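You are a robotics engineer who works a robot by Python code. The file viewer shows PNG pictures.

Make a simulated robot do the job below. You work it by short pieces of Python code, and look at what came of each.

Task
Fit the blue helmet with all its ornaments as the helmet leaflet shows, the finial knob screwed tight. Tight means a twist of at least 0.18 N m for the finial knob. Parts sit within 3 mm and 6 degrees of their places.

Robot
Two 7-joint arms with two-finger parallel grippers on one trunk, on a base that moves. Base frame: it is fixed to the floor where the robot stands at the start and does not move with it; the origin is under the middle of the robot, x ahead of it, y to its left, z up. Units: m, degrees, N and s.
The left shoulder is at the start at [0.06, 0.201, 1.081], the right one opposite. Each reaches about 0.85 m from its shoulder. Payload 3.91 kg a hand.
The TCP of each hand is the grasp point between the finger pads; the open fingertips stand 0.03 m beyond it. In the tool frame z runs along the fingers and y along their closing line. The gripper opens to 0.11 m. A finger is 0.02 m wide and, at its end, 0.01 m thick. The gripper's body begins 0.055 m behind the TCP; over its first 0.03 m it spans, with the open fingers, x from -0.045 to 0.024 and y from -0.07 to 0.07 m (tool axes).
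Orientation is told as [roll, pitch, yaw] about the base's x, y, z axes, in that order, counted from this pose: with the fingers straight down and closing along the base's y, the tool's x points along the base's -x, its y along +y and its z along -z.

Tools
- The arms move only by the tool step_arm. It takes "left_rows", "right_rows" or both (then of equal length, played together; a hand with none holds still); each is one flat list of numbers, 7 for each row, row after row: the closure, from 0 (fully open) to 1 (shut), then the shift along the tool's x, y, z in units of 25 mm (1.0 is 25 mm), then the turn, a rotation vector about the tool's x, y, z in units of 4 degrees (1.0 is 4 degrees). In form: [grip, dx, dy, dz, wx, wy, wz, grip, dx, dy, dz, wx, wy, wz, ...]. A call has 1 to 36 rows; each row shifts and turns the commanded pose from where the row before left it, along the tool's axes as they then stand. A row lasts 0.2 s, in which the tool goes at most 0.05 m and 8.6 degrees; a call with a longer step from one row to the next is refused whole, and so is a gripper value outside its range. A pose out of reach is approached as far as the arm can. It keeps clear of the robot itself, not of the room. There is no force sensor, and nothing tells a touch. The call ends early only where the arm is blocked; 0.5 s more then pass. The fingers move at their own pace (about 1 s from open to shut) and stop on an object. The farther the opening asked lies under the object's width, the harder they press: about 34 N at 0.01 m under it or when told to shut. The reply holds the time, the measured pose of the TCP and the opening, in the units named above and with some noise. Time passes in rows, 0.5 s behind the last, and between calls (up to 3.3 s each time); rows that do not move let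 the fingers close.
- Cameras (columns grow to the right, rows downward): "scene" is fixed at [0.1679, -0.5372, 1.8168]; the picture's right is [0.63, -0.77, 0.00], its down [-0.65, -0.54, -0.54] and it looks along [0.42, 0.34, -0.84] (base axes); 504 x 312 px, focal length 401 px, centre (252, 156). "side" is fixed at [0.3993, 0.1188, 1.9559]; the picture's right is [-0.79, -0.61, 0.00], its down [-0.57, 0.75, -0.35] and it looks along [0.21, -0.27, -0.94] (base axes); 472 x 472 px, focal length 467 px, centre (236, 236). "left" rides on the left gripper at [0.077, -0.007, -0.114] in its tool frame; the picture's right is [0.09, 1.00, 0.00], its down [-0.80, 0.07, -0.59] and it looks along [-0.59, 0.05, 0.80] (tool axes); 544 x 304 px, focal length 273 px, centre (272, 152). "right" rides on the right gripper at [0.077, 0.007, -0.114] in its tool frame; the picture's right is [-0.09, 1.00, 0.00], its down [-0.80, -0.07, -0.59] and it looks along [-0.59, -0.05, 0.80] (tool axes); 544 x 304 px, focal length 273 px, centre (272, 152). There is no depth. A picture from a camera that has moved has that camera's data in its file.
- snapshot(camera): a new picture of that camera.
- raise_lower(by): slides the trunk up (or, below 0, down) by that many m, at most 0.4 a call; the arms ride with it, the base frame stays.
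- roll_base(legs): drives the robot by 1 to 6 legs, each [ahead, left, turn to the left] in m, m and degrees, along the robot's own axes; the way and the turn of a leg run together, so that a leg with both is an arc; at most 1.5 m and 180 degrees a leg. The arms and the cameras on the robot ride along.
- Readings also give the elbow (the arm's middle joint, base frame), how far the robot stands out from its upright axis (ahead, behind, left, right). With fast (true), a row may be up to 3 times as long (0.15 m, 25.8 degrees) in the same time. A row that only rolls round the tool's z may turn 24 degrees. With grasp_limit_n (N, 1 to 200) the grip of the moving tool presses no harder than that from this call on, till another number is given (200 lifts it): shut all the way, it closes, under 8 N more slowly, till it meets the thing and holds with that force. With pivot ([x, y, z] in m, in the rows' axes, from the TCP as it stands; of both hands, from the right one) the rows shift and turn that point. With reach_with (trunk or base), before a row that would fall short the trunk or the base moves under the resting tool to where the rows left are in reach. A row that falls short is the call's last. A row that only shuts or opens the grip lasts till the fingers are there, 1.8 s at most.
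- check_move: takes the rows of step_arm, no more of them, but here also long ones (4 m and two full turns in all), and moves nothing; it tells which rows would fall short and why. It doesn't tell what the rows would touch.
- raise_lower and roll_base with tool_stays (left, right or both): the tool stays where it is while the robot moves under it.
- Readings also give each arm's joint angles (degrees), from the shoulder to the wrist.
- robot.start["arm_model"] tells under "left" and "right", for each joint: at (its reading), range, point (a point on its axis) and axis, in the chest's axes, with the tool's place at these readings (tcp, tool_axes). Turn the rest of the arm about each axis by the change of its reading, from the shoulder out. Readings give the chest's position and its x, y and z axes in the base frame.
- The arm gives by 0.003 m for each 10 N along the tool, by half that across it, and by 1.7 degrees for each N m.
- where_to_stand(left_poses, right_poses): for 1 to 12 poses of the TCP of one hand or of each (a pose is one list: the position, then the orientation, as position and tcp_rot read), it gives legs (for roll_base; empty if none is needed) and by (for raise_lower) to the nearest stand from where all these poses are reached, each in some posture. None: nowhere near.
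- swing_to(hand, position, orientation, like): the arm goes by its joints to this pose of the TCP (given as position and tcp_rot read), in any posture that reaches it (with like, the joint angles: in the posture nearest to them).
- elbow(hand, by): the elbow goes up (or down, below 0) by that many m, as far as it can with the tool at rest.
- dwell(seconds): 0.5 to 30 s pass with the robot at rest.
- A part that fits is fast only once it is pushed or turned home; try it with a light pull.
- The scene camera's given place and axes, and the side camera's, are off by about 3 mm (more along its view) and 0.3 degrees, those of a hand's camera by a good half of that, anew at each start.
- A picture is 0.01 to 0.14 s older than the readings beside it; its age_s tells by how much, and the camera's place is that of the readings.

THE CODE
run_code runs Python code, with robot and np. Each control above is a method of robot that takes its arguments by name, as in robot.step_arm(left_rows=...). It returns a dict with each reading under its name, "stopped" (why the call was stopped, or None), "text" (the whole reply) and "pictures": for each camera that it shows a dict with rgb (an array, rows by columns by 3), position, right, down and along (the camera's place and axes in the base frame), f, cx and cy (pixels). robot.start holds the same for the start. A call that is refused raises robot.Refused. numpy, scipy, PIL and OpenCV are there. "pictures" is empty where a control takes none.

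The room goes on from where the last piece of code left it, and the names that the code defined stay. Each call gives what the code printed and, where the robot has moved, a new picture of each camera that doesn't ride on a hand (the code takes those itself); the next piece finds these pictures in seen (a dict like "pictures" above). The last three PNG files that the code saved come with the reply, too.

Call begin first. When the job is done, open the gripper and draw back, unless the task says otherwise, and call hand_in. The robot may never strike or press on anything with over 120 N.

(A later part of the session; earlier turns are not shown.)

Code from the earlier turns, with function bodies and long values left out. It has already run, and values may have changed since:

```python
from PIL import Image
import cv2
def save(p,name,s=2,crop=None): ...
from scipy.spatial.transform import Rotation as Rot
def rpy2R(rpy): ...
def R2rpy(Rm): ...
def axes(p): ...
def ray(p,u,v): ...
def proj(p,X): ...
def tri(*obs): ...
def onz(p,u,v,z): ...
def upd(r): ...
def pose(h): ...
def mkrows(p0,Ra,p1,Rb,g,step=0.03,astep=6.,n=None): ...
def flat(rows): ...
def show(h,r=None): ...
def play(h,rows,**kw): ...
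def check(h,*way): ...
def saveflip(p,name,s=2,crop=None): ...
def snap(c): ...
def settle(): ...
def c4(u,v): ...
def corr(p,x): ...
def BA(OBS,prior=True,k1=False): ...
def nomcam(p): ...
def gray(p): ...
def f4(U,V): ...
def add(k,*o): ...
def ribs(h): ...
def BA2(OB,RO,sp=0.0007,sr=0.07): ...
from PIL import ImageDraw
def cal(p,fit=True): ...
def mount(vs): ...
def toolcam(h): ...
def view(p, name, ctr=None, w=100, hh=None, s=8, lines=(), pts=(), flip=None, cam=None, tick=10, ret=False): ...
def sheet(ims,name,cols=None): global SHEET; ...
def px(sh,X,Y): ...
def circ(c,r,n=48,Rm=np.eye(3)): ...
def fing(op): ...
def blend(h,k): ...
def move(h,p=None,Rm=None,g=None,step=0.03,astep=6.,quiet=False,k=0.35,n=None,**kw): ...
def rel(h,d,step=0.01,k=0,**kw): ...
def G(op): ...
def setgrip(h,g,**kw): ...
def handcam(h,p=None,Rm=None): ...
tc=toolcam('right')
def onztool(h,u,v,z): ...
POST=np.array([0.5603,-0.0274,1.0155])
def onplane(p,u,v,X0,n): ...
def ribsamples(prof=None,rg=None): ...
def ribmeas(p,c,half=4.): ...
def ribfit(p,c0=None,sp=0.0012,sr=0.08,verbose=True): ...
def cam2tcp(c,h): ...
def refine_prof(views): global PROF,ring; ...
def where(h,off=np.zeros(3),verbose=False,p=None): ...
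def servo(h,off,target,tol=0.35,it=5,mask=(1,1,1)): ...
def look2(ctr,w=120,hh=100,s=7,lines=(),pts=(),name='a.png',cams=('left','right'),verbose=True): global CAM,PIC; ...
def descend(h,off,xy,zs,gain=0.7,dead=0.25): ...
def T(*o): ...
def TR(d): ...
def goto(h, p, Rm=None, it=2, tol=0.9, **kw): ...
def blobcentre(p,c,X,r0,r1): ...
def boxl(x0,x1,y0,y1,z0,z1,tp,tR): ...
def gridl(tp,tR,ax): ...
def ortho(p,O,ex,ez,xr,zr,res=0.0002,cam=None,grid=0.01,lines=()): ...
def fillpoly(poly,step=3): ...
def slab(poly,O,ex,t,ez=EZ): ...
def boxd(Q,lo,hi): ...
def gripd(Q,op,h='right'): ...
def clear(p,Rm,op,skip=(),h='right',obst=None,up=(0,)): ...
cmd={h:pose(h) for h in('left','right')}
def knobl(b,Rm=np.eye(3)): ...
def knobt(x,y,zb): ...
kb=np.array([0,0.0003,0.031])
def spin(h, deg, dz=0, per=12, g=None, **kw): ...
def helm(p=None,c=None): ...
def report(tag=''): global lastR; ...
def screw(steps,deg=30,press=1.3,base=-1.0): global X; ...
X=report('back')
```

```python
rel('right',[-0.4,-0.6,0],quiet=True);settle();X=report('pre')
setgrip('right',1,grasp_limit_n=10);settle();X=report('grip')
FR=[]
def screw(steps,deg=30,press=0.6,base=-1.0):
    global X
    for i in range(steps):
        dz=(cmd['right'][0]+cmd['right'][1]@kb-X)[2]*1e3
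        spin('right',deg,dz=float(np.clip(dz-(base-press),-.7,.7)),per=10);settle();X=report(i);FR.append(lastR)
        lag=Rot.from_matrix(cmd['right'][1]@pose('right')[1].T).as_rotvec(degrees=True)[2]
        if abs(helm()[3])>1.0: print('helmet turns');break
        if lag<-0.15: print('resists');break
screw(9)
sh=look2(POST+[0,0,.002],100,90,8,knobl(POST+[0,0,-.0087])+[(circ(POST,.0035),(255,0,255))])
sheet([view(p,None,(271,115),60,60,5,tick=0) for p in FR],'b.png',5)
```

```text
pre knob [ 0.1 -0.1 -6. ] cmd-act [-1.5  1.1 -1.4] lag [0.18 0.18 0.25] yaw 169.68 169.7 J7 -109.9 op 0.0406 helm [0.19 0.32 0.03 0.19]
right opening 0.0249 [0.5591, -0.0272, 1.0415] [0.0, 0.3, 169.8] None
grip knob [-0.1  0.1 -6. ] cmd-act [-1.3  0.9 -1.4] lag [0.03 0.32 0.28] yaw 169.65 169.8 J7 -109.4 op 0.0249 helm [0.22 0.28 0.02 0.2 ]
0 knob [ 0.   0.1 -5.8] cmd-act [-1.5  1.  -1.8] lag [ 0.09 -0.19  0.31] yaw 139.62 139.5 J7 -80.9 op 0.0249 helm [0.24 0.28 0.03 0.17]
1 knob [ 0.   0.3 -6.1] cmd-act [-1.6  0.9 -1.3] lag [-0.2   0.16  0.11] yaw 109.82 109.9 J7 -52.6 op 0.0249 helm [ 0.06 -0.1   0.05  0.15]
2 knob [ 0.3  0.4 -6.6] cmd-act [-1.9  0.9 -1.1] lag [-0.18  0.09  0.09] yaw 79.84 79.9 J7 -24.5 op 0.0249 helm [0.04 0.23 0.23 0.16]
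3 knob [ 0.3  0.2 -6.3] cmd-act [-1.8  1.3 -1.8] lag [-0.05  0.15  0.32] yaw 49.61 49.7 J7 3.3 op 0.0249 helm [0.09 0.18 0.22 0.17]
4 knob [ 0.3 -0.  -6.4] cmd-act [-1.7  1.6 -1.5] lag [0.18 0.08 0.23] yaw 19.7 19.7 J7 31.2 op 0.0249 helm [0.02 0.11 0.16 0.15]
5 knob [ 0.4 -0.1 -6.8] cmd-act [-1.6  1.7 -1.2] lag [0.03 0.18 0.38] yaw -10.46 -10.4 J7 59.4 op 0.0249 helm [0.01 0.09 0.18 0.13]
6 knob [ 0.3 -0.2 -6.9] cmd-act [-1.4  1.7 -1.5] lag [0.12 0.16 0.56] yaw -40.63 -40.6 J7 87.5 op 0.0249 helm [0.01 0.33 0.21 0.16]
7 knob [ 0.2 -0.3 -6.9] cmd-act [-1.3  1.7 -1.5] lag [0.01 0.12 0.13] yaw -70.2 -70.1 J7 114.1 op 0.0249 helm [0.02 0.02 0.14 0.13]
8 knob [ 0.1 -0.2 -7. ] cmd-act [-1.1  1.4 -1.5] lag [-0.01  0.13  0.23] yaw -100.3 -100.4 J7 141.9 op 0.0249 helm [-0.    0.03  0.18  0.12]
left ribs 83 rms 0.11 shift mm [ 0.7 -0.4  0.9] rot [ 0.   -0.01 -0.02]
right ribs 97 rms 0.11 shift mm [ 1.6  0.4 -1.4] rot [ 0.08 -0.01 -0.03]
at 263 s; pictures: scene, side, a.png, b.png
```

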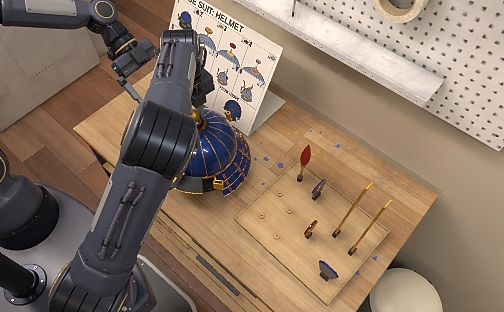

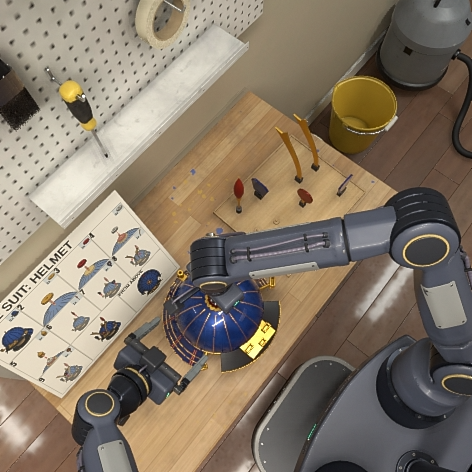

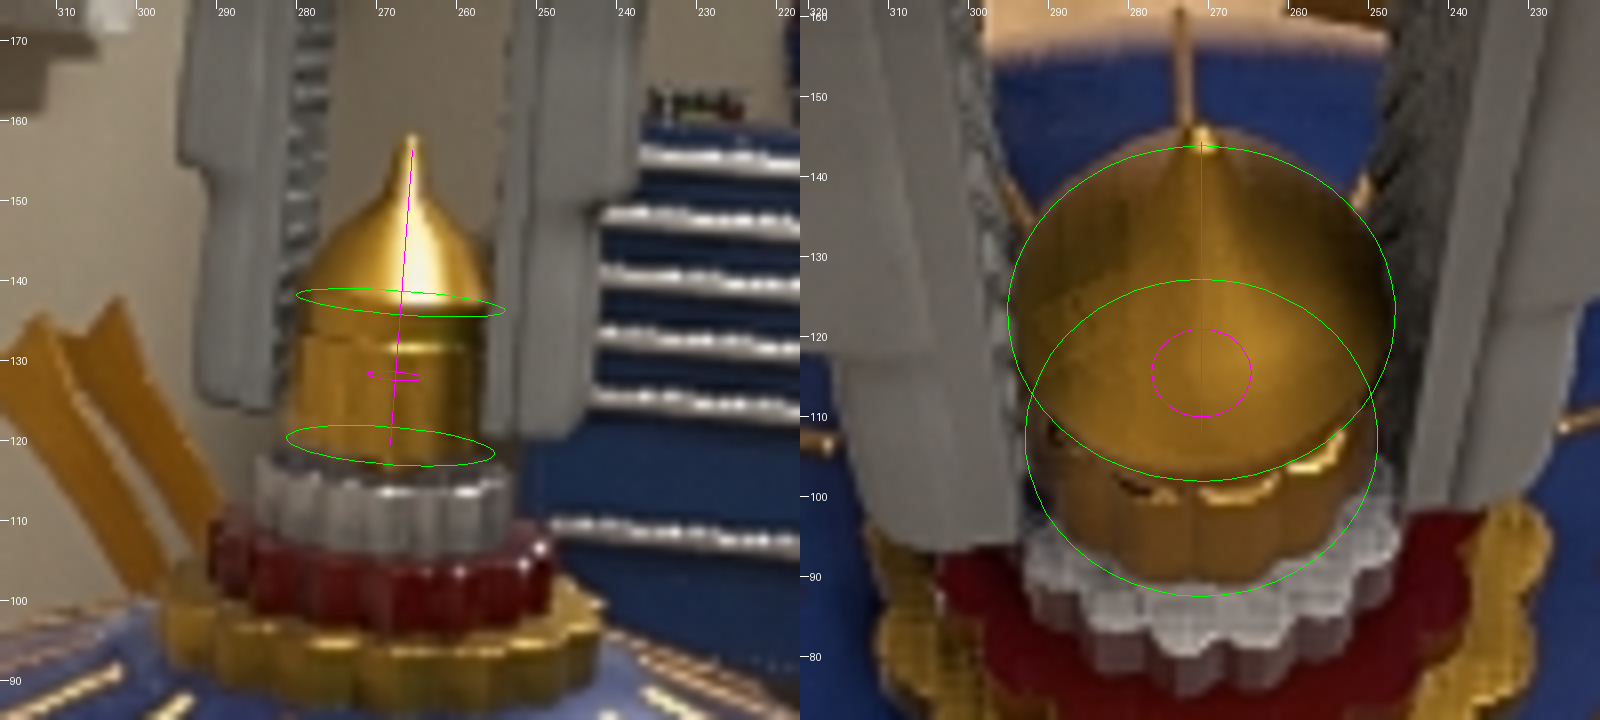

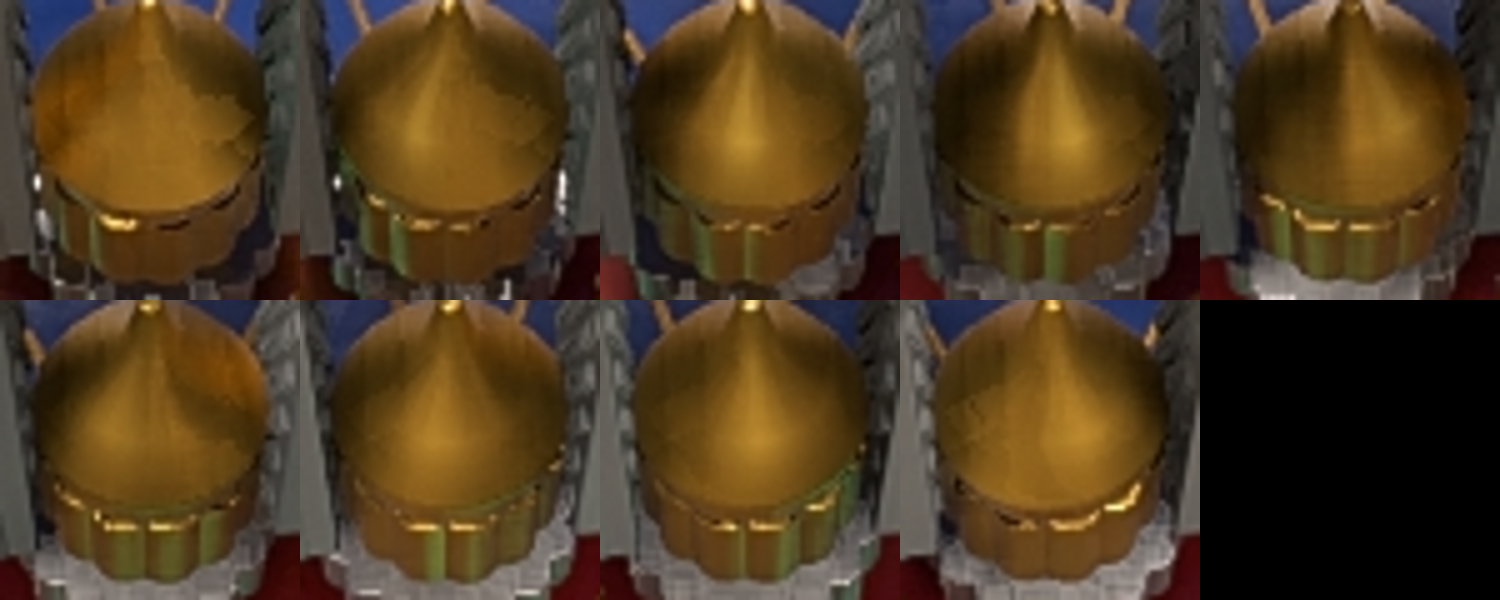

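```python
def regrip(zt,force=10,back=270):
    global X
    setgrip('right',G(0.04));spin('right',-back,per=18);settle();X=report('back')
    for i in range(2):
        e=(POST+[0,0,zt/1e3]-X)*1e3
        if np.abs(e).max()<0.45: break
        rel('right',e*.8,quiet=True);settle();X=report('pre')
    setgrip('right',1,grasp_limit_n=force);settle();X=report('grip')
FR=[]
regrip(-7.0);screw(9)
sh=look2(POST+[0,0,.002],100,90,8,knobl(POST+[0,0,-.0097])+[(circ(POST,.0035),(255,0,255))])
sheet([view(p,None,(271,115),60,60,5,tick=0) for p in FR],'b.png',5)
```

```text
right opening 0.0399 [0.5604, -0.0267, 1.0398] [0.0, -0.1, -100.4] None
back knob [ 0.5  0.5 -6.5] cmd-act [-1.9  0.5 -2. ] lag [-0.14  0.27 -0.07] yaw 170.0 170.0 J7 -109.7 op 0.0399 helm [-0.03  0.16  0.24  0.15]
pre knob [ 0.1 -0.3 -7. ] cmd-act [-1.9  0.9 -1.9] lag [-0.11  0.28 -0.05] yaw 169.98 170.0 J7 -109.6 op 0.0399 helm [-0.06  0.12  0.25  0.13]
right opening 0.0254 [0.5593, -0.0276, 1.0379] [0.0, -0.2, 170.0] None
grip knob [-0.2  0.1 -7.7] cmd-act [-1.6  0.5 -1.2] lag [ 0.08 -0.12 -0.04] yaw 169.97 170.0 J7 -109.7 op 0.0253 helm [-0.01  0.13  0.21  0.14]
0 knob [-0.2  0.3 -7.9] cmd-act [-1.8  0.4 -1.4] lag [-0.03  0.07  0.27] yaw 139.66 139.7 J7 -80.8 op 0.0253 helm [-0.01  0.19  0.21  0.18]
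1 knob [-0.1  0.5 -8.1] cmd-act [-1.9  0.3 -1.4] lag [-0.28 -0.    0.39] yaw 109.54 109.5 J7 -52.4 op 0.0253 helm [-0.02 -0.15  0.26  0.19]
2 knob [ 0.3  0.6 -8.6] cmd-act [-2.3  0.4 -1.1] lag [-0.05  0.39  0.19] yaw 79.74 79.8 J7 -24.1 op 0.0253 helm [-0.05  0.03  0.24  0.17]
3 knob [ 0.4  0.3 -8.4] cmd-act [-2.3  0.8 -1.8] lag [0.17 0.15 0.36] yaw 49.57 49.7 J7 3.7 op 0.0253 helm [-0.04  0.41  0.22  0.16]
4 knob [ 0.5  0.1 -8.9] cmd-act [-2.3  1.1 -1.1] lag [-0.09  0.2   0.24] yaw 19.69 19.6 J7 31.6 op 0.0253 helm [-0.13  0.11  0.26  0.17]
5 knob [ 0.5 -0.1 -9. ] cmd-act [-2.2  1.3 -1.5] lag [-0.06  0.34  0.45] yaw -10.52 -10.5 J7 59.9 op 0.0253 helm [-0.15 -0.03  0.25  0.13]
6 knob [ 0.5 -0.3 -9.4] cmd-act [-2.   1.5 -1.1] lag [-0.19  0.2   0.29] yaw -40.36 -40.3 J7 86.8 op 0.0253 helm [-0.11 -0.11  0.27  0.13]
7 knob [ 0.2 -0.5 -9.6] cmd-act [-1.7  1.5 -1.4] lag [-0.07  0.37  0.22] yaw -70.29 -70.3 J7 114.5 op 0.0253 helm [-0.08 -0.1   0.27  0.13]
8 knob [ 0.1 -0.3 -9.2] cmd-act [-1.6  1.2 -2. ] lag [0.12 0.35 0.18] yaw -100.25 -100.3 J7 142.4 op 0.0253 helm [0.   0.28 0.25 0.13]
left ribs 84 rms 0.11 shift mm [ 0.7 -0.5  0.9] rot [ 0.   -0.01 -0.02]
right ribs 95 rms 0.11 shift mm [ 1.1  1.1 -1.4] rot [ 0.11 -0.01  0.05]
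at 284 s; pictures: scene, side, a.png, b.png
```

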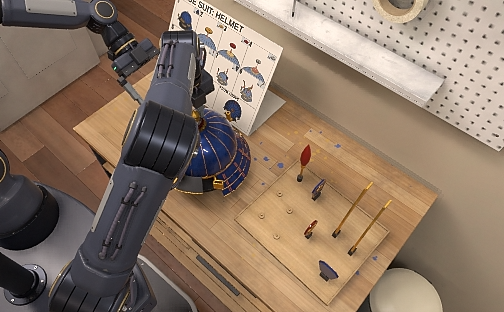

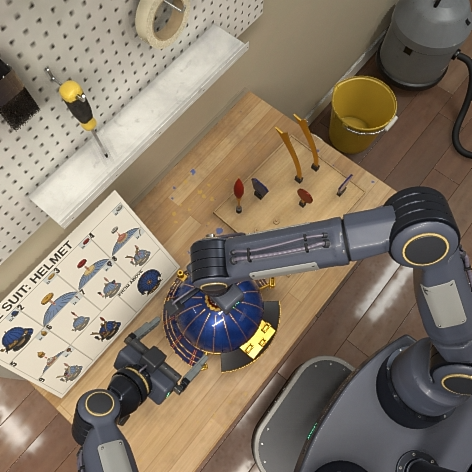

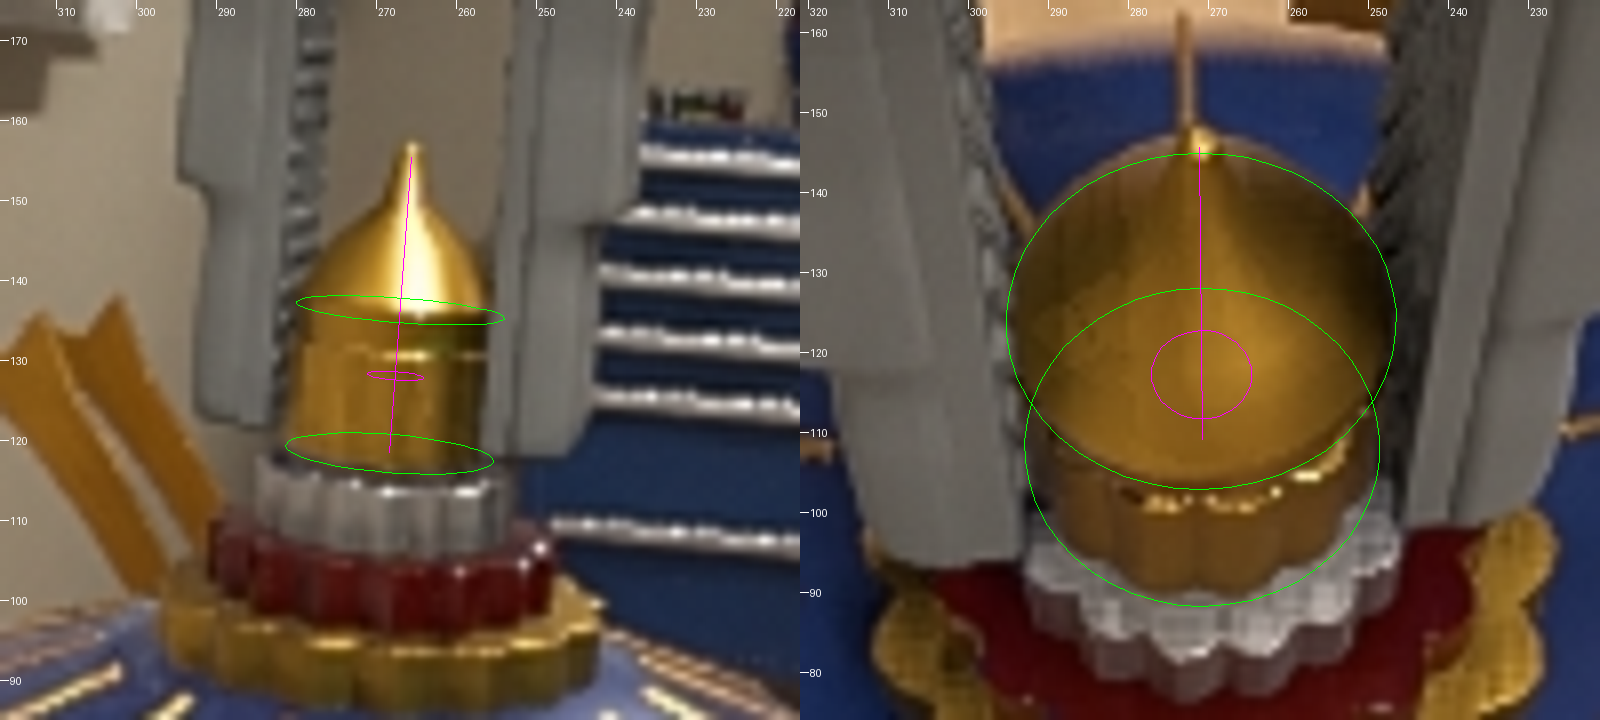

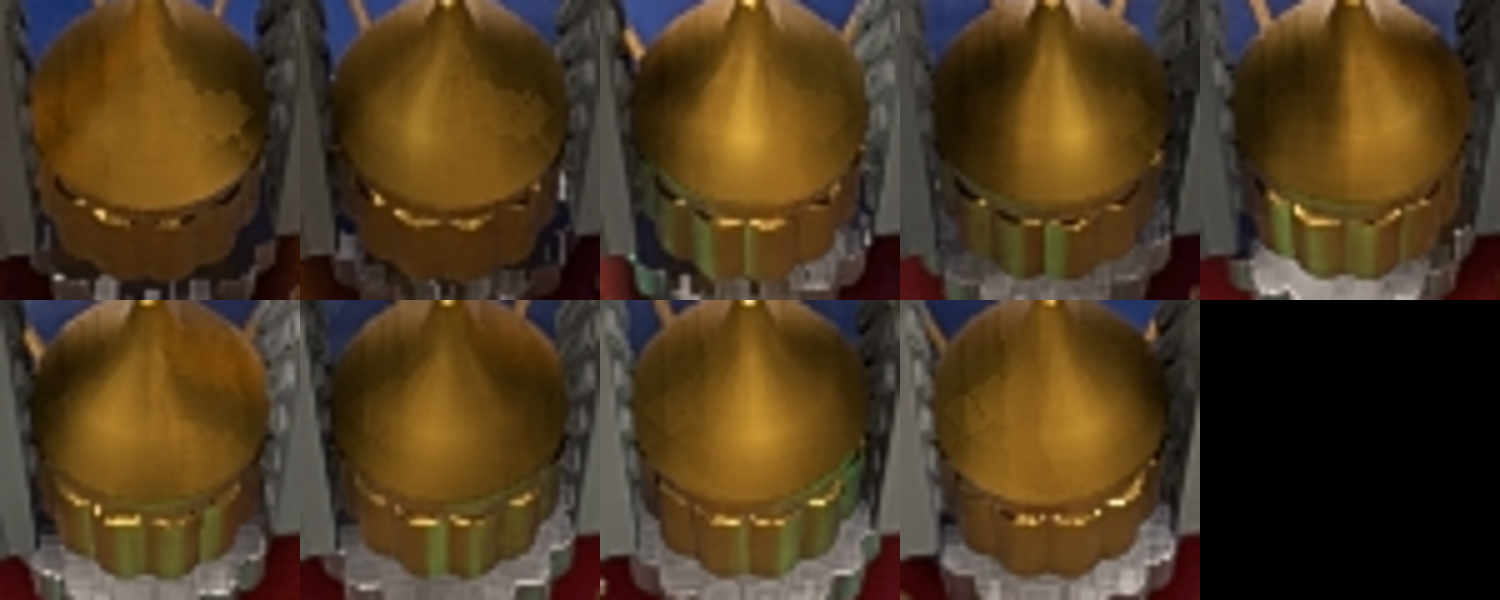

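```python
FR=[]
regrip(-7.0);screw(13,deg=20)
sh=look2(POST+[0,0,.002],100,90,8,knobl(POST+[0,0,-.0107])+[(circ(POST,.0035),(255,0,255))])
sheet([view(p,None,(271,115),60,60,5,tick=0) for p in FR],'b.png',5)
```

```text
right opening 0.0399 [0.5577, -0.0252, 1.035] [0.1, -0.2, -100.3] None
back knob [ -0.2  -0.4 -10.1] cmd-act [-1.6  1.  -1.1] lag [-0.01  0.01  0.14] yaw 169.79 169.8 J7 -109.6 op 0.0399 helm [-0.06  0.11  0.26  0.12]
pre knob [-0.3  0.1 -8.1] cmd-act [-1.3  0.9 -0.6] lag [-0.04 -0.02  0.2 ] yaw 169.73 169.8 J7 -109.6 op 0.0399 helm [-0.08  0.1   0.23  0.13]
pre knob [ 0.5 -0.3 -7.3] cmd-act [-1.9  1.2 -0.5] lag [ 0.01 -0.01  0.17] yaw 169.76 169.8 J7 -109.8 op 0.0399 helm [-0.05  0.18  0.25  0.16]
right opening 0.0248 [0.5598, -0.0269, 1.0401] [0.2, 0.2, 169.7] None
grip knob [ 0.7 -0.1 -6.9] cmd-act [-2.  1. -1.] lag [0.23 0.17 0.22] yaw 169.71 169.7 J7 -109.7 op 0.0248 helm [0.03 0.14 0.22 0.13]
0 knob [ 0.5 -0.1 -7.3] cmd-act [-2.   1.  -1.2] lag [0.18 0.22 0.28] yaw 149.65 149.7 J7 -90.4 op 0.0248 helm [0.06 0.21 0.24 0.16]
1 knob [ 0.4 -0.3 -7.2] cmd-act [-1.9  1.3 -1.6] lag [0.27 0.18 0.38] yaw 129.55 129.4 J7 -71.5 op 0.0248 helm [-0.02  0.44  0.24  0.19]
2 knob [ 0.3 -0.4 -7.4] cmd-act [-1.9  1.5 -1.4] lag [0.36 0.1  0.05] yaw 109.88 109.9 J7 -52.6 op 0.0248 helm [-0.    0.42  0.26  0.18]
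3 knob [ 0.1 -0.1 -8.1] cmd-act [-1.8  1.2 -0.9] lag [-0.07 -0.    0.44] yaw 89.49 89.5 J7 -33.7 op 0.0248 helm [-0.01  0.37  0.25  0.15]
4 knob [ 0.1 -0.2 -7.9] cmd-act [-1.7  1.5 -1.8] lag [-0.07  0.19  0.13] yaw 69.8 69.8 J7 -14.9 op 0.0248 helm [-0.06  0.2   0.23  0.19]
5 knob [-0.2 -0.2 -7.8] cmd-act [-1.4  1.6 -1.7] lag [-0.01  0.08  0.2 ] yaw 49.73 49.7 J7 4.0 op 0.0249 helm [0.12 0.21 0.19 0.18]
6 knob [-0.3 -0.2 -7.9] cmd-act [-1.2  1.7 -1.5] lag [ 0.06 -0.06  0.46] yaw 29.47 29.5 J7 22.5 op 0.0248 helm [0.05 0.1  0.2  0.15]
7 knob [-0.3 -0.1 -8.1] cmd-act [-1.1  1.6 -1.4] lag [-0.13  0.11  0.36] yaw 9.57 9.6 J7 41.3 op 0.0248 helm [0.1  0.22 0.1  0.16]
8 knob [-0.2  0.1 -8.2] cmd-act [-1.   1.4 -1.5] lag [-0.14  0.06  0.49] yaw -10.56 -10.6 J7 59.5 op 0.0248 helm [0.11 0.25 0.17 0.17]
9 knob [-0.2  0.1 -8.4] cmd-act [-0.9  1.3 -1.4] lag [-0.14 -0.17 -0.06] yaw -30.01 -30.0 J7 77.7 op 0.0248 helm [-0.02  0.02  0.15  0.14]
10 knob [-0.   0.2 -8.6] cmd-act [-1.   1.2 -1.4] lag [-0.34  0.12  0.1 ] yaw -50.17 -50.1 J7 96.0 op 0.0248 helm [-0.11 -0.17  0.27  0.13]
11 knob [ 0.1  0.1 -8.8] cmd-act [-1.1  1.2 -1.4] lag [-0.35  0.17  0.21] yaw -70.28 -70.2 J7 114.6 op 0.0248 helm [0.02 0.08 0.16 0.13]
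12 knob [ 0.1  0.2 -8.6] cmd-act [-1.1  1.  -1.8] lag [-0.34  0.23  0.16] yaw -90.23 -90.3 J7 132.6 op 0.0248 helm [ 0.04 -0.04  0.24  0.12]
left ribs 85 rms 0.11 shift mm [ 0.6 -0.4  0.9] rot [ 0.   -0.01 -0.02]
right ribs 104 rms 0.09 shift mm [ 0.5  1.  -1. ] rot [ 0.07 -0.03  0.06]
at 310 s; pictures: scene, side, a.png, b.png
```

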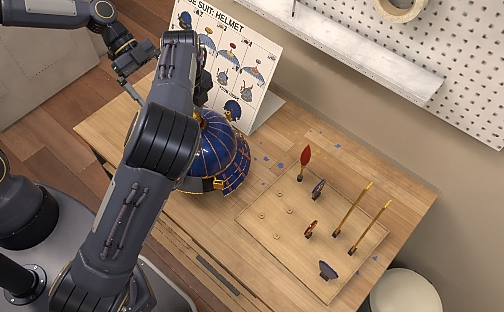

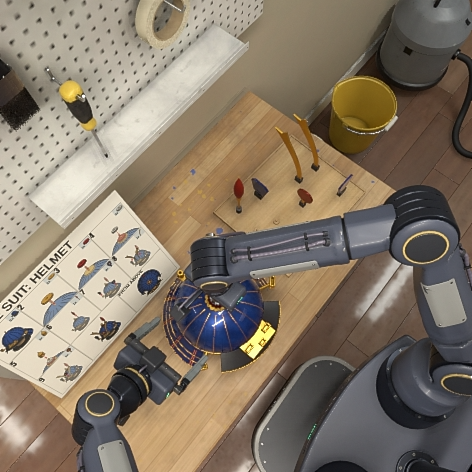

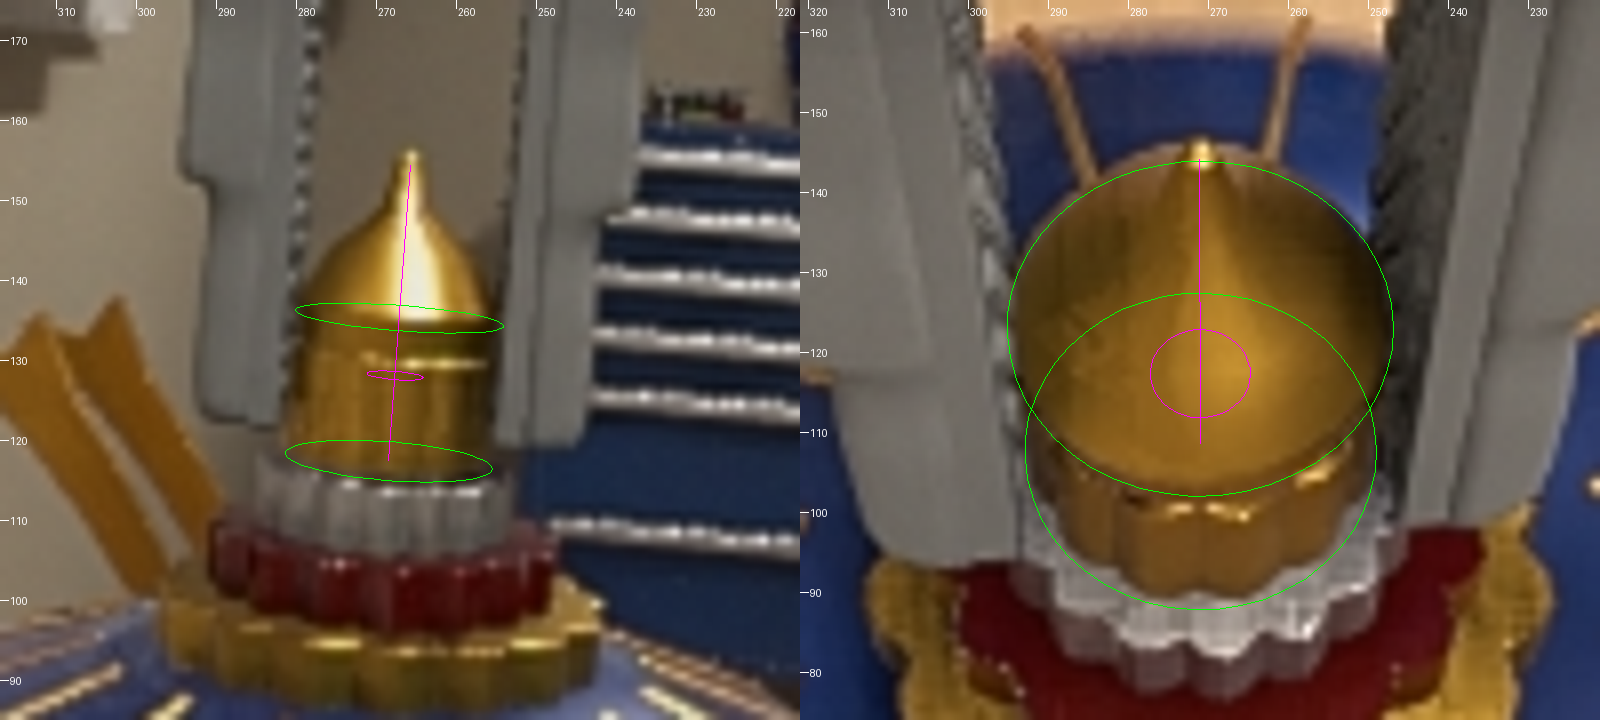

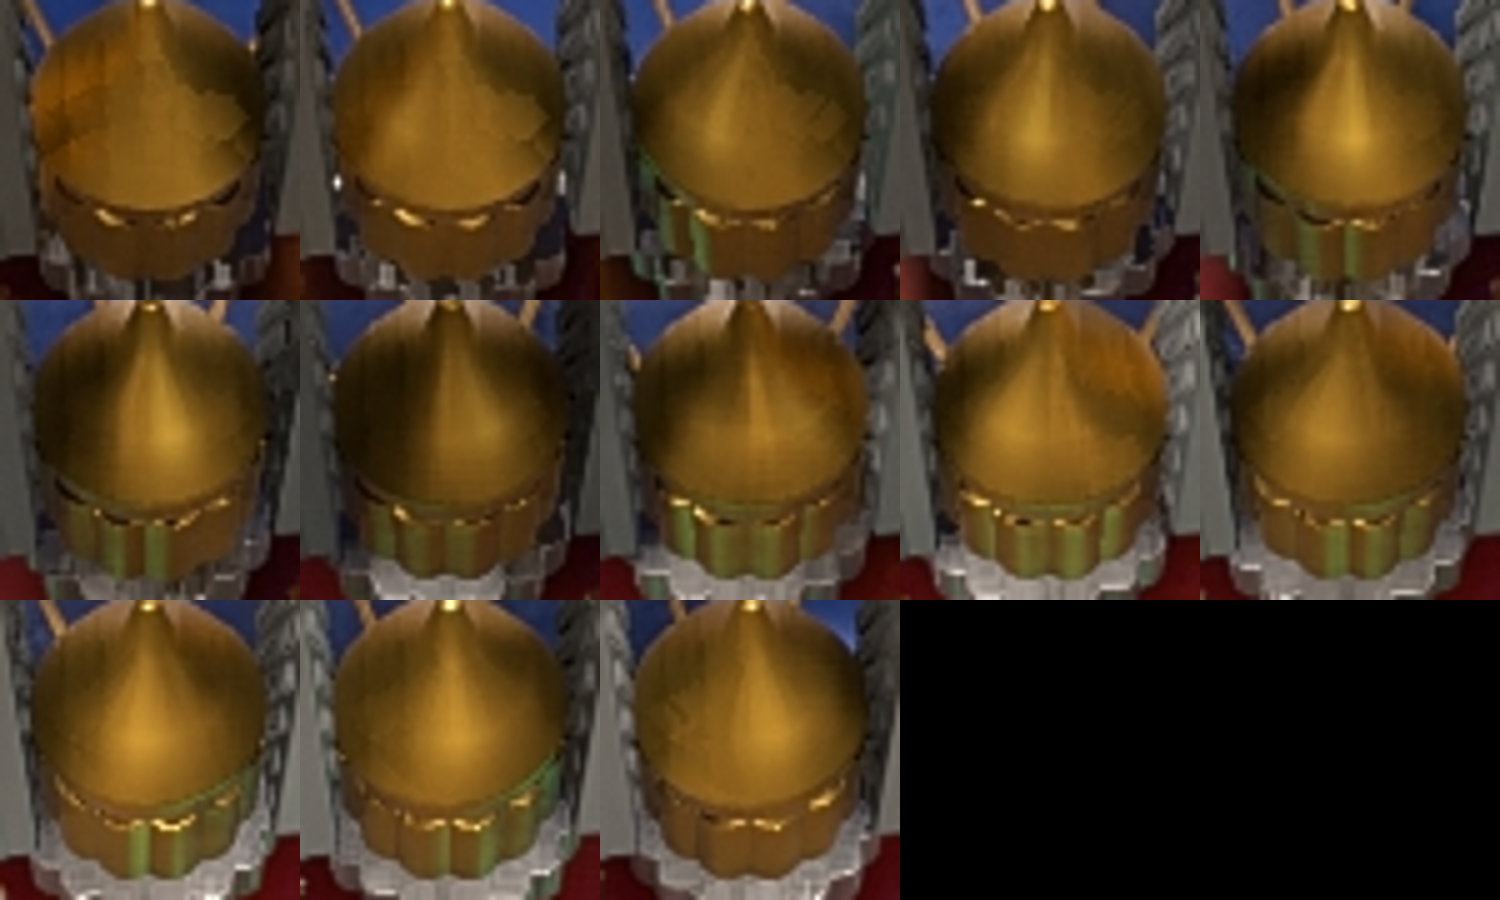

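```python
FR=[]
regrip(-7.5,back=270-0);screw(13,deg=20)
sh=look2(POST+[0,0,.002],100,90,8,knobl(POST+[0,0,-.0113])+[(circ(POST,.0035),(255,0,255))])
sheet([view(p,None,(271,115),60,60,5,tick=0) for p in FR],'b.png',5)
```

```text
right opening 0.0397 [0.5605, -0.025, 1.0373] [0.2, 0.2, -90.4] None
back knob [-0.1 -0.5 -9. ] cmd-act [-1.2  1.4 -1.4] lag [0.15 0.1  0.27] yaw 179.66 179.7 J7 -118.9 op 0.0397 helm [-0.03  0.16  0.24  0.15]
pre knob [ 0.4 -0.7 -7.3] cmd-act [-1.7  2.  -1.9] lag [0.09 0.08 0.32] yaw 179.61 179.6 J7 -119.0 op 0.0397 helm [-0.04  0.17  0.24  0.16]
pre knob [-0.2  0.6 -7.7] cmd-act [-1.4  1.2 -1.7] lag [0.18 0.05 0.28] yaw 179.65 179.6 J7 -118.8 op 0.0397 helm [-0.04  0.13  0.23  0.16]
right opening 0.0251 [0.5589, -0.0272, 1.039] [-0.1, -0.2, 179.7] None
grip knob [-0.5  0.  -7.9] cmd-act [-1.   1.8 -1.4] lag [ 0.03 -0.07  0.29] yaw 179.64 179.7 J7 -118.9 op 0.0251 helm [-0.    0.14  0.22  0.14]
0 knob [-0.5  0.2 -8.1] cmd-act [-1.2  1.6 -1.4] lag [0.1  0.03 0.15] yaw 159.78 159.8 J7 -99.9 op 0.0251 helm [-0.    0.26  0.19  0.18]
1 knob [-0.5  0.5 -8.4] cmd-act [-1.3  1.4 -1.3] lag [ 0.06 -0.19  0.08] yaw 139.85 139.7 J7 -81.3 op 0.0251 helm [0.03 0.15 0.24 0.14]
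2 knob [-0.3  0.7 -8.6] cmd-act [-1.6  1.3 -1.4] lag [-0.1  -0.05  0.24] yaw 119.69 119.7 J7 -62.0 op 0.0251 helm [0.01 0.08 0.2  0.13]
3 knob [-0.   0.9 -9.1] cmd-act [-1.8  1.2 -1.1] lag [0.1  0.06 0.33] yaw 99.6 99.6 J7 -42.5 op 0.0251 helm [0.02 0.34 0.28 0.22]
4 knob [ 0.3  0.8 -9.2] cmd-act [-2.2  1.4 -1.6] lag [0.36 0.05 0.42] yaw 79.51 79.5 J7 -23.8 op 0.0251 helm [-0.11  0.28  0.21  0.17]
5 knob [ 0.5  0.5 -8.8] cmd-act [-2.3  1.7 -1.9] lag [0.27 0.22 0.38] yaw 59.55 59.5 J7 -5.0 op 0.0251 helm [-0.14  0.28  0.3   0.19]
6 knob [ 0.7  0.4 -9.2] cmd-act [-2.5  1.9 -1.2] lag [0.27 0.22 0.33] yaw 39.6 39.6 J7 13.3 op 0.0251 helm [-0.08  0.35  0.23  0.18]
7 knob [ 0.8  0.1 -9.3] cmd-act [-2.5  2.3 -1.5] lag [0.2  0.28 0.35] yaw 19.58 19.6 J7 32.4 op 0.0251 helm [-0.11  0.21  0.33  0.18]
8 knob [ 0.7 -0.  -9.3] cmd-act [-2.3  2.5 -1.5] lag [0.17 0.3  0.34] yaw -0.41 -0.4 J7 50.5 op 0.0251 helm [-0.05  0.39  0.24  0.16]
9 knob [ 0.5 -0.2 -9.5] cmd-act [-2.   2.6 -1.4] lag [-0.06  0.13  0.44] yaw -20.51 -20.6 J7 69.2 op 0.0251 helm [-0.14  0.01  0.27  0.15]
10 knob [  0.7  -0.6 -10. ] cmd-act [-2.   2.9 -1.1] lag [0.19 0.27 0.46] yaw -40.53 -40.5 J7 87.5 op 0.0251 helm [-0.11  0.33  0.22  0.14]
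11 knob [  0.3  -0.7 -10. ] cmd-act [-1.7  2.9 -1.6] lag [0.12 0.17 0.48] yaw -60.55 -60.4 J7 106.0 op 0.0251 helm [-0.1   0.25  0.24  0.16]
12 knob [  0.1  -0.5 -10.1] cmd-act [-1.3  2.7 -1.5] lag [-0.16  0.15  0.36] yaw -80.43 -80.5 J7 123.8 op 0.0246 helm [-0.09  0.32  0.24  0.14]
left ribs 84 rms 0.12 shift mm [ 0.7 -0.5  0.9] rot [ 0.01 -0.01 -0.02]
right ribs 97 rms 0.09 shift mm [ 1.1  0.2 -0.7] rot [0.05 0.   0.01]
at 336 s; pictures: scene, side, a.png, b.png
```

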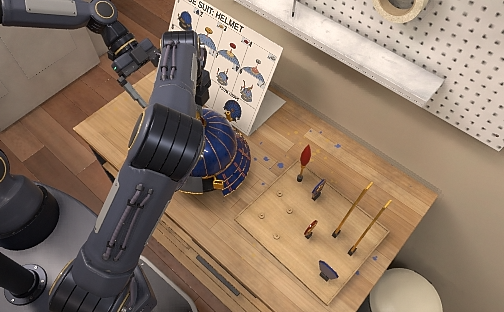

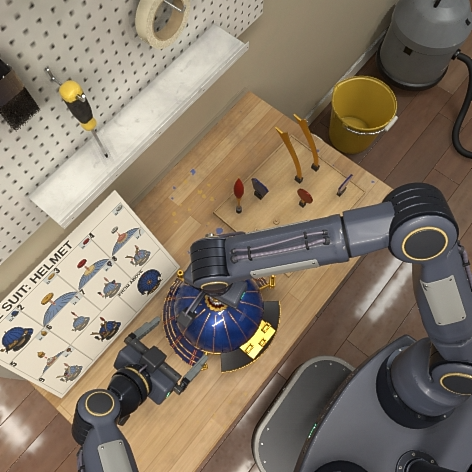

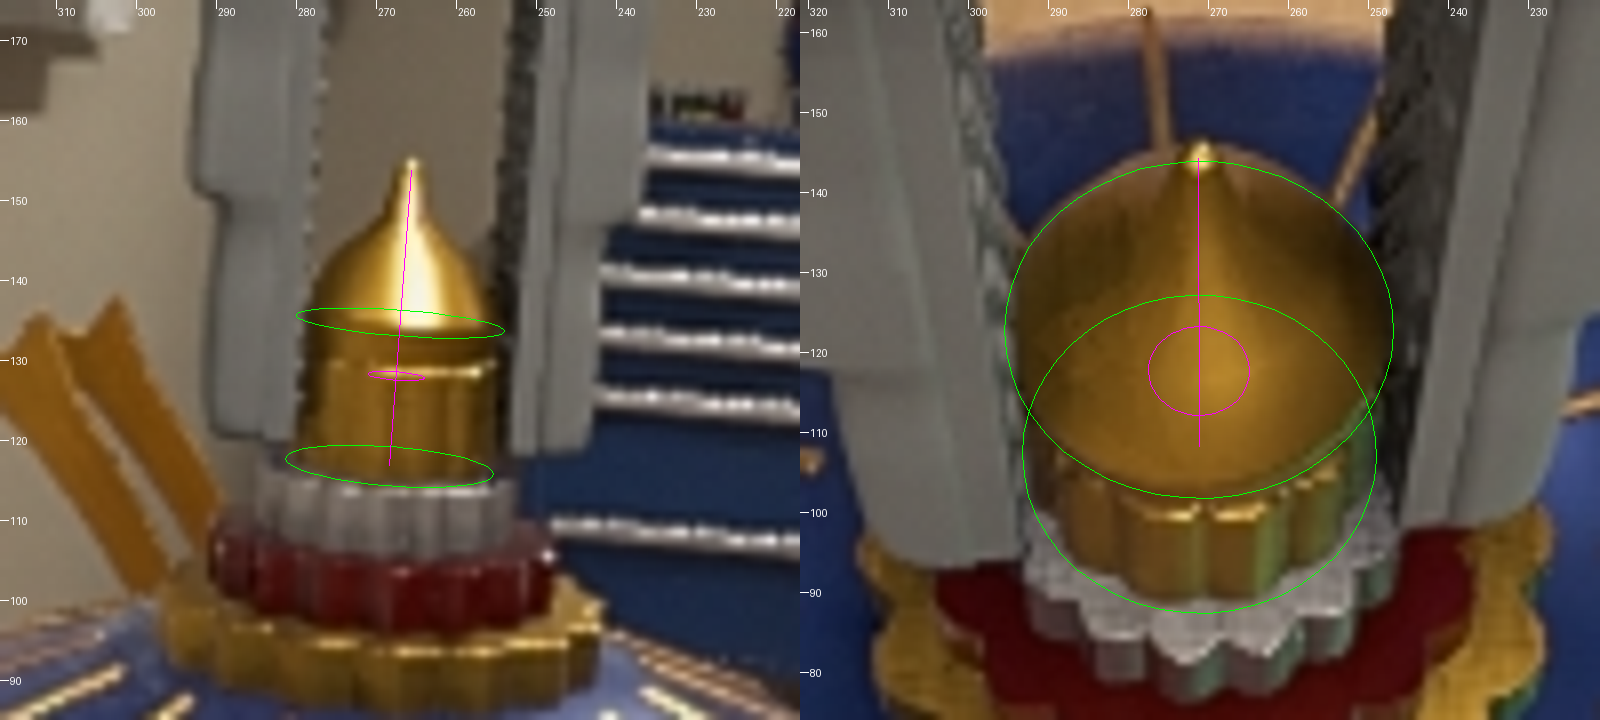

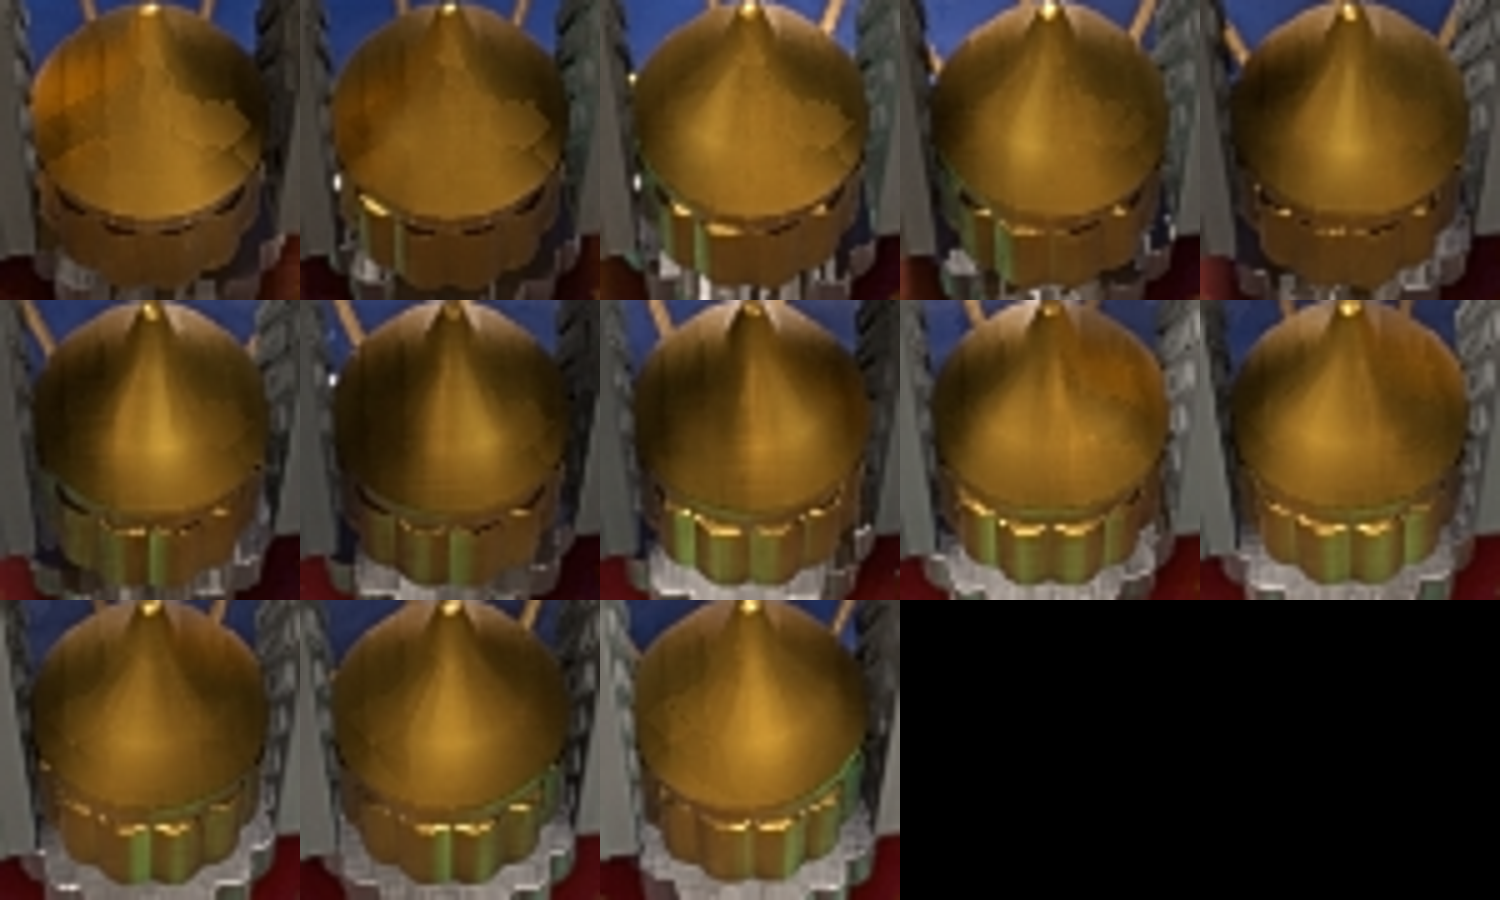

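```python
FR=[]
regrip(-8.5,back=180);FR.append(lastR);screw(9,deg=10,press=0.2)
sh=look2(POST+[0,0,.002],100,90,8,knobl(POST+[0,0,-.0113])+[(circ(POST,.0035),(255,0,255))])
sheet([view(p,None,(271,115),60,60,5,tick=0) for p in FR],'b.png',5)
```

```text
right opening 0.0395 [0.5574, -0.0254, 1.0363] [0.1, -0.1, -80.6] None
back knob [ -0.4   1.  -11.3] cmd-act [-1.5  1.1 -0.2] lag [ 0.2  -0.09  0.27] yaw 99.66 99.7 J7 -42.9 op 0.0395 helm [-0.01  0.2   0.24  0.18]
pre knob [-0.1  0.9 -9.1] cmd-act [-1.5  0.4 -0.2] lag [ 0.19 -0.09  0.29] yaw 99.64 99.6 J7 -43.0 op 0.0395 helm [0.01 0.25 0.24 0.2 ]
pre knob [ 0.1 -0.5 -8.9] cmd-act [-1.6  1.1  0. ] lag [ 0.28 -0.06  0.3 ] yaw 99.63 99.6 J7 -43.2 op 0.0395 helm [-0.    0.24  0.24  0.19]
right opening 0.0248 [0.5587, -0.0294, 1.0388] [0.0, 0.1, 99.6] None
grip knob [ 0.3 -1.1 -8.6] cmd-act [-1.8  1.7 -0.2] lag [ 0.18 -0.12  0.38] yaw 99.55 99.6 J7 -42.8 op 0.0248 helm [-0.09  0.36  0.23  0.18]
0 knob [ 0.2 -1.1 -8.8] cmd-act [-1.7  1.7 -0.7] lag [ 0.02 -0.01  0.24] yaw 89.69 89.7 J7 -33.7 op 0.025 helm [0.08 0.19 0.23 0.16]
1 knob [-0.  -1.1 -8.8] cmd-act [-1.5  1.8 -1.3] lag [ 0.11 -0.15 -0.11] yaw 80.04 80.2 J7 -24.9 op 0.025 helm [0.04 0.11 0.24 0.14]
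resists
left ribs 83 rms 0.12 shift mm [ 0.7 -0.5  0.9] rot [ 0.   -0.01 -0.02]
right ribs 102 rms 0.1 shift mm [ 1.3  0.9 -0.4] rot [ 0.06 -0.01 -0.01]
at 345 s; pictures: scene, side, a.png, b.png
```

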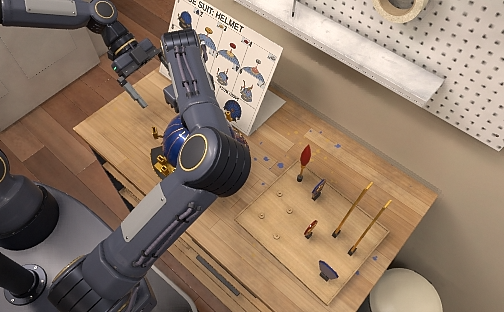

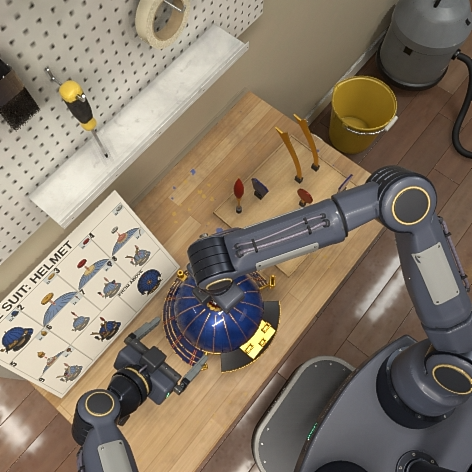

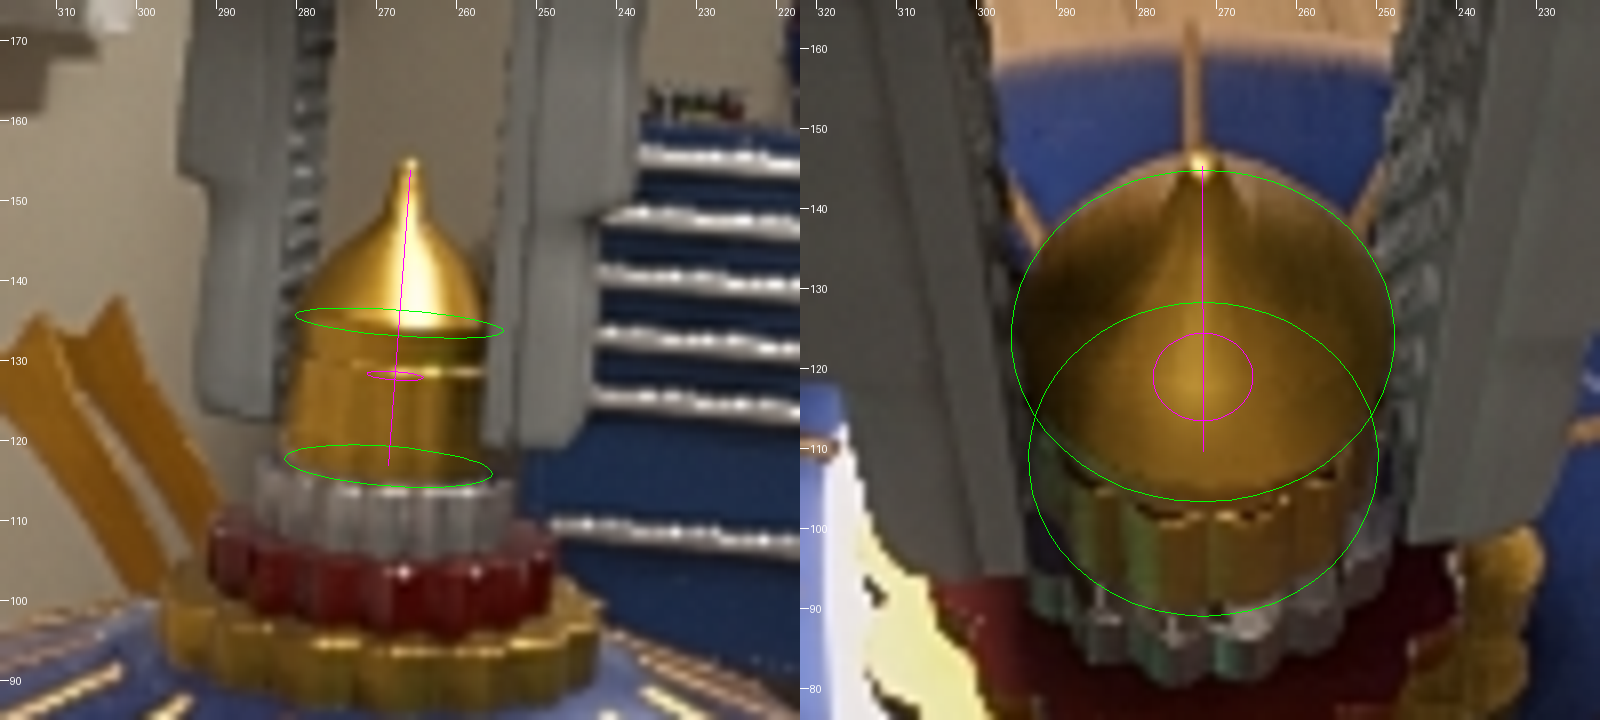

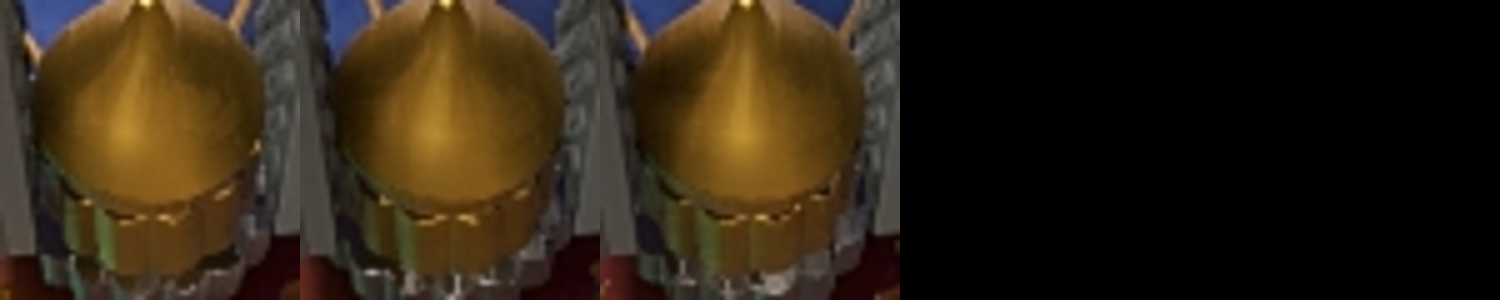

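```python
def strip(p,zb=0.0325,xo=0.):
    a=np.radians(np.arange(-60,60,.2));z=np.arange(zb-.017,zb+.002,.0002)
    Q=np.stack([xo+.0125*np.cos(a)[None,:]+0*z[:,None],0.0003-.0125*np.sin(a)[None,:]+0*z[:,None],z[:,None]+0*a[None,:]],-1)
    uv=proj(tc,Q)-.5;im=Image.fromarray(cv2.remap(np.asarray(p['rgb']).astype('uint8'),uv[...,0].astype('f4'),uv[...,1].astype('f4'),cv2.INTER_CUBIC))
    d=ImageDraw.Draw(im)
    for k in range(0,601,50): d.line([k,0,k,10],fill=(255,255,255))
    return im
def fine(n,deg):
    global X
    for i in range(n):
        spin('right',deg,per=2.5);settle();X=report(i);FR.append(lastR)
        if abs(helm()[3])>1.0: print('helmet turns');break
fine(6,5)
sheet([strip(p) for p in FR],'b.png',1)
```

```text
0 knob [-0.1 -1.1 -8.8] cmd-act [-1.4  1.8 -1.2] lag [-0.02 -0.19  0.27] yaw 74.67 74.7 J7 -19.9 op 0.025 helm [0.03 0.14 0.19 0.15]
1 knob [-0.4 -1.1 -8.7] cmd-act [-1.1  1.9 -1.3] lag [ 0.03 -0.22 -0.16] yaw 70.09 70.0 J7 -15.1 op 0.0245 helm [0.11 0.12 0.25 0.18]
2 knob [-0.4 -1.1 -8.7] cmd-act [-1.1  1.9 -1.3] lag [ 0.01  0.21 -0.02] yaw 64.95 64.9 J7 -10.1 op 0.0246 helm [0.05 0.19 0.2  0.18]
3 knob [-0.5 -1.1 -8.8] cmd-act [-1.   1.9 -1.3] lag [ 0.07  0.01 -0.1 ] yaw 60.03 60.1 J7 -5.7 op 0.0246 helm [0.05 0.14 0.21 0.16]
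4 knob [-0.7 -1.1 -8.8] cmd-act [-0.8  1.9 -1.3] lag [-0.01 -0.04  0.2 ] yaw 54.73 54.8 J7 -0.8 op 0.0246 helm [0.02 0.15 0.18 0.17]
5 knob [-0.6 -0.9 -8.9] cmd-act [-0.8  1.7 -1.1] lag [-0.1  -0.05  0.1 ] yaw 49.83 49.8 J7 3.6 op 0.0251 helm [0.14 0.4  0.19 0.18]
at 353 s; pictures: scene, side, b.png
```

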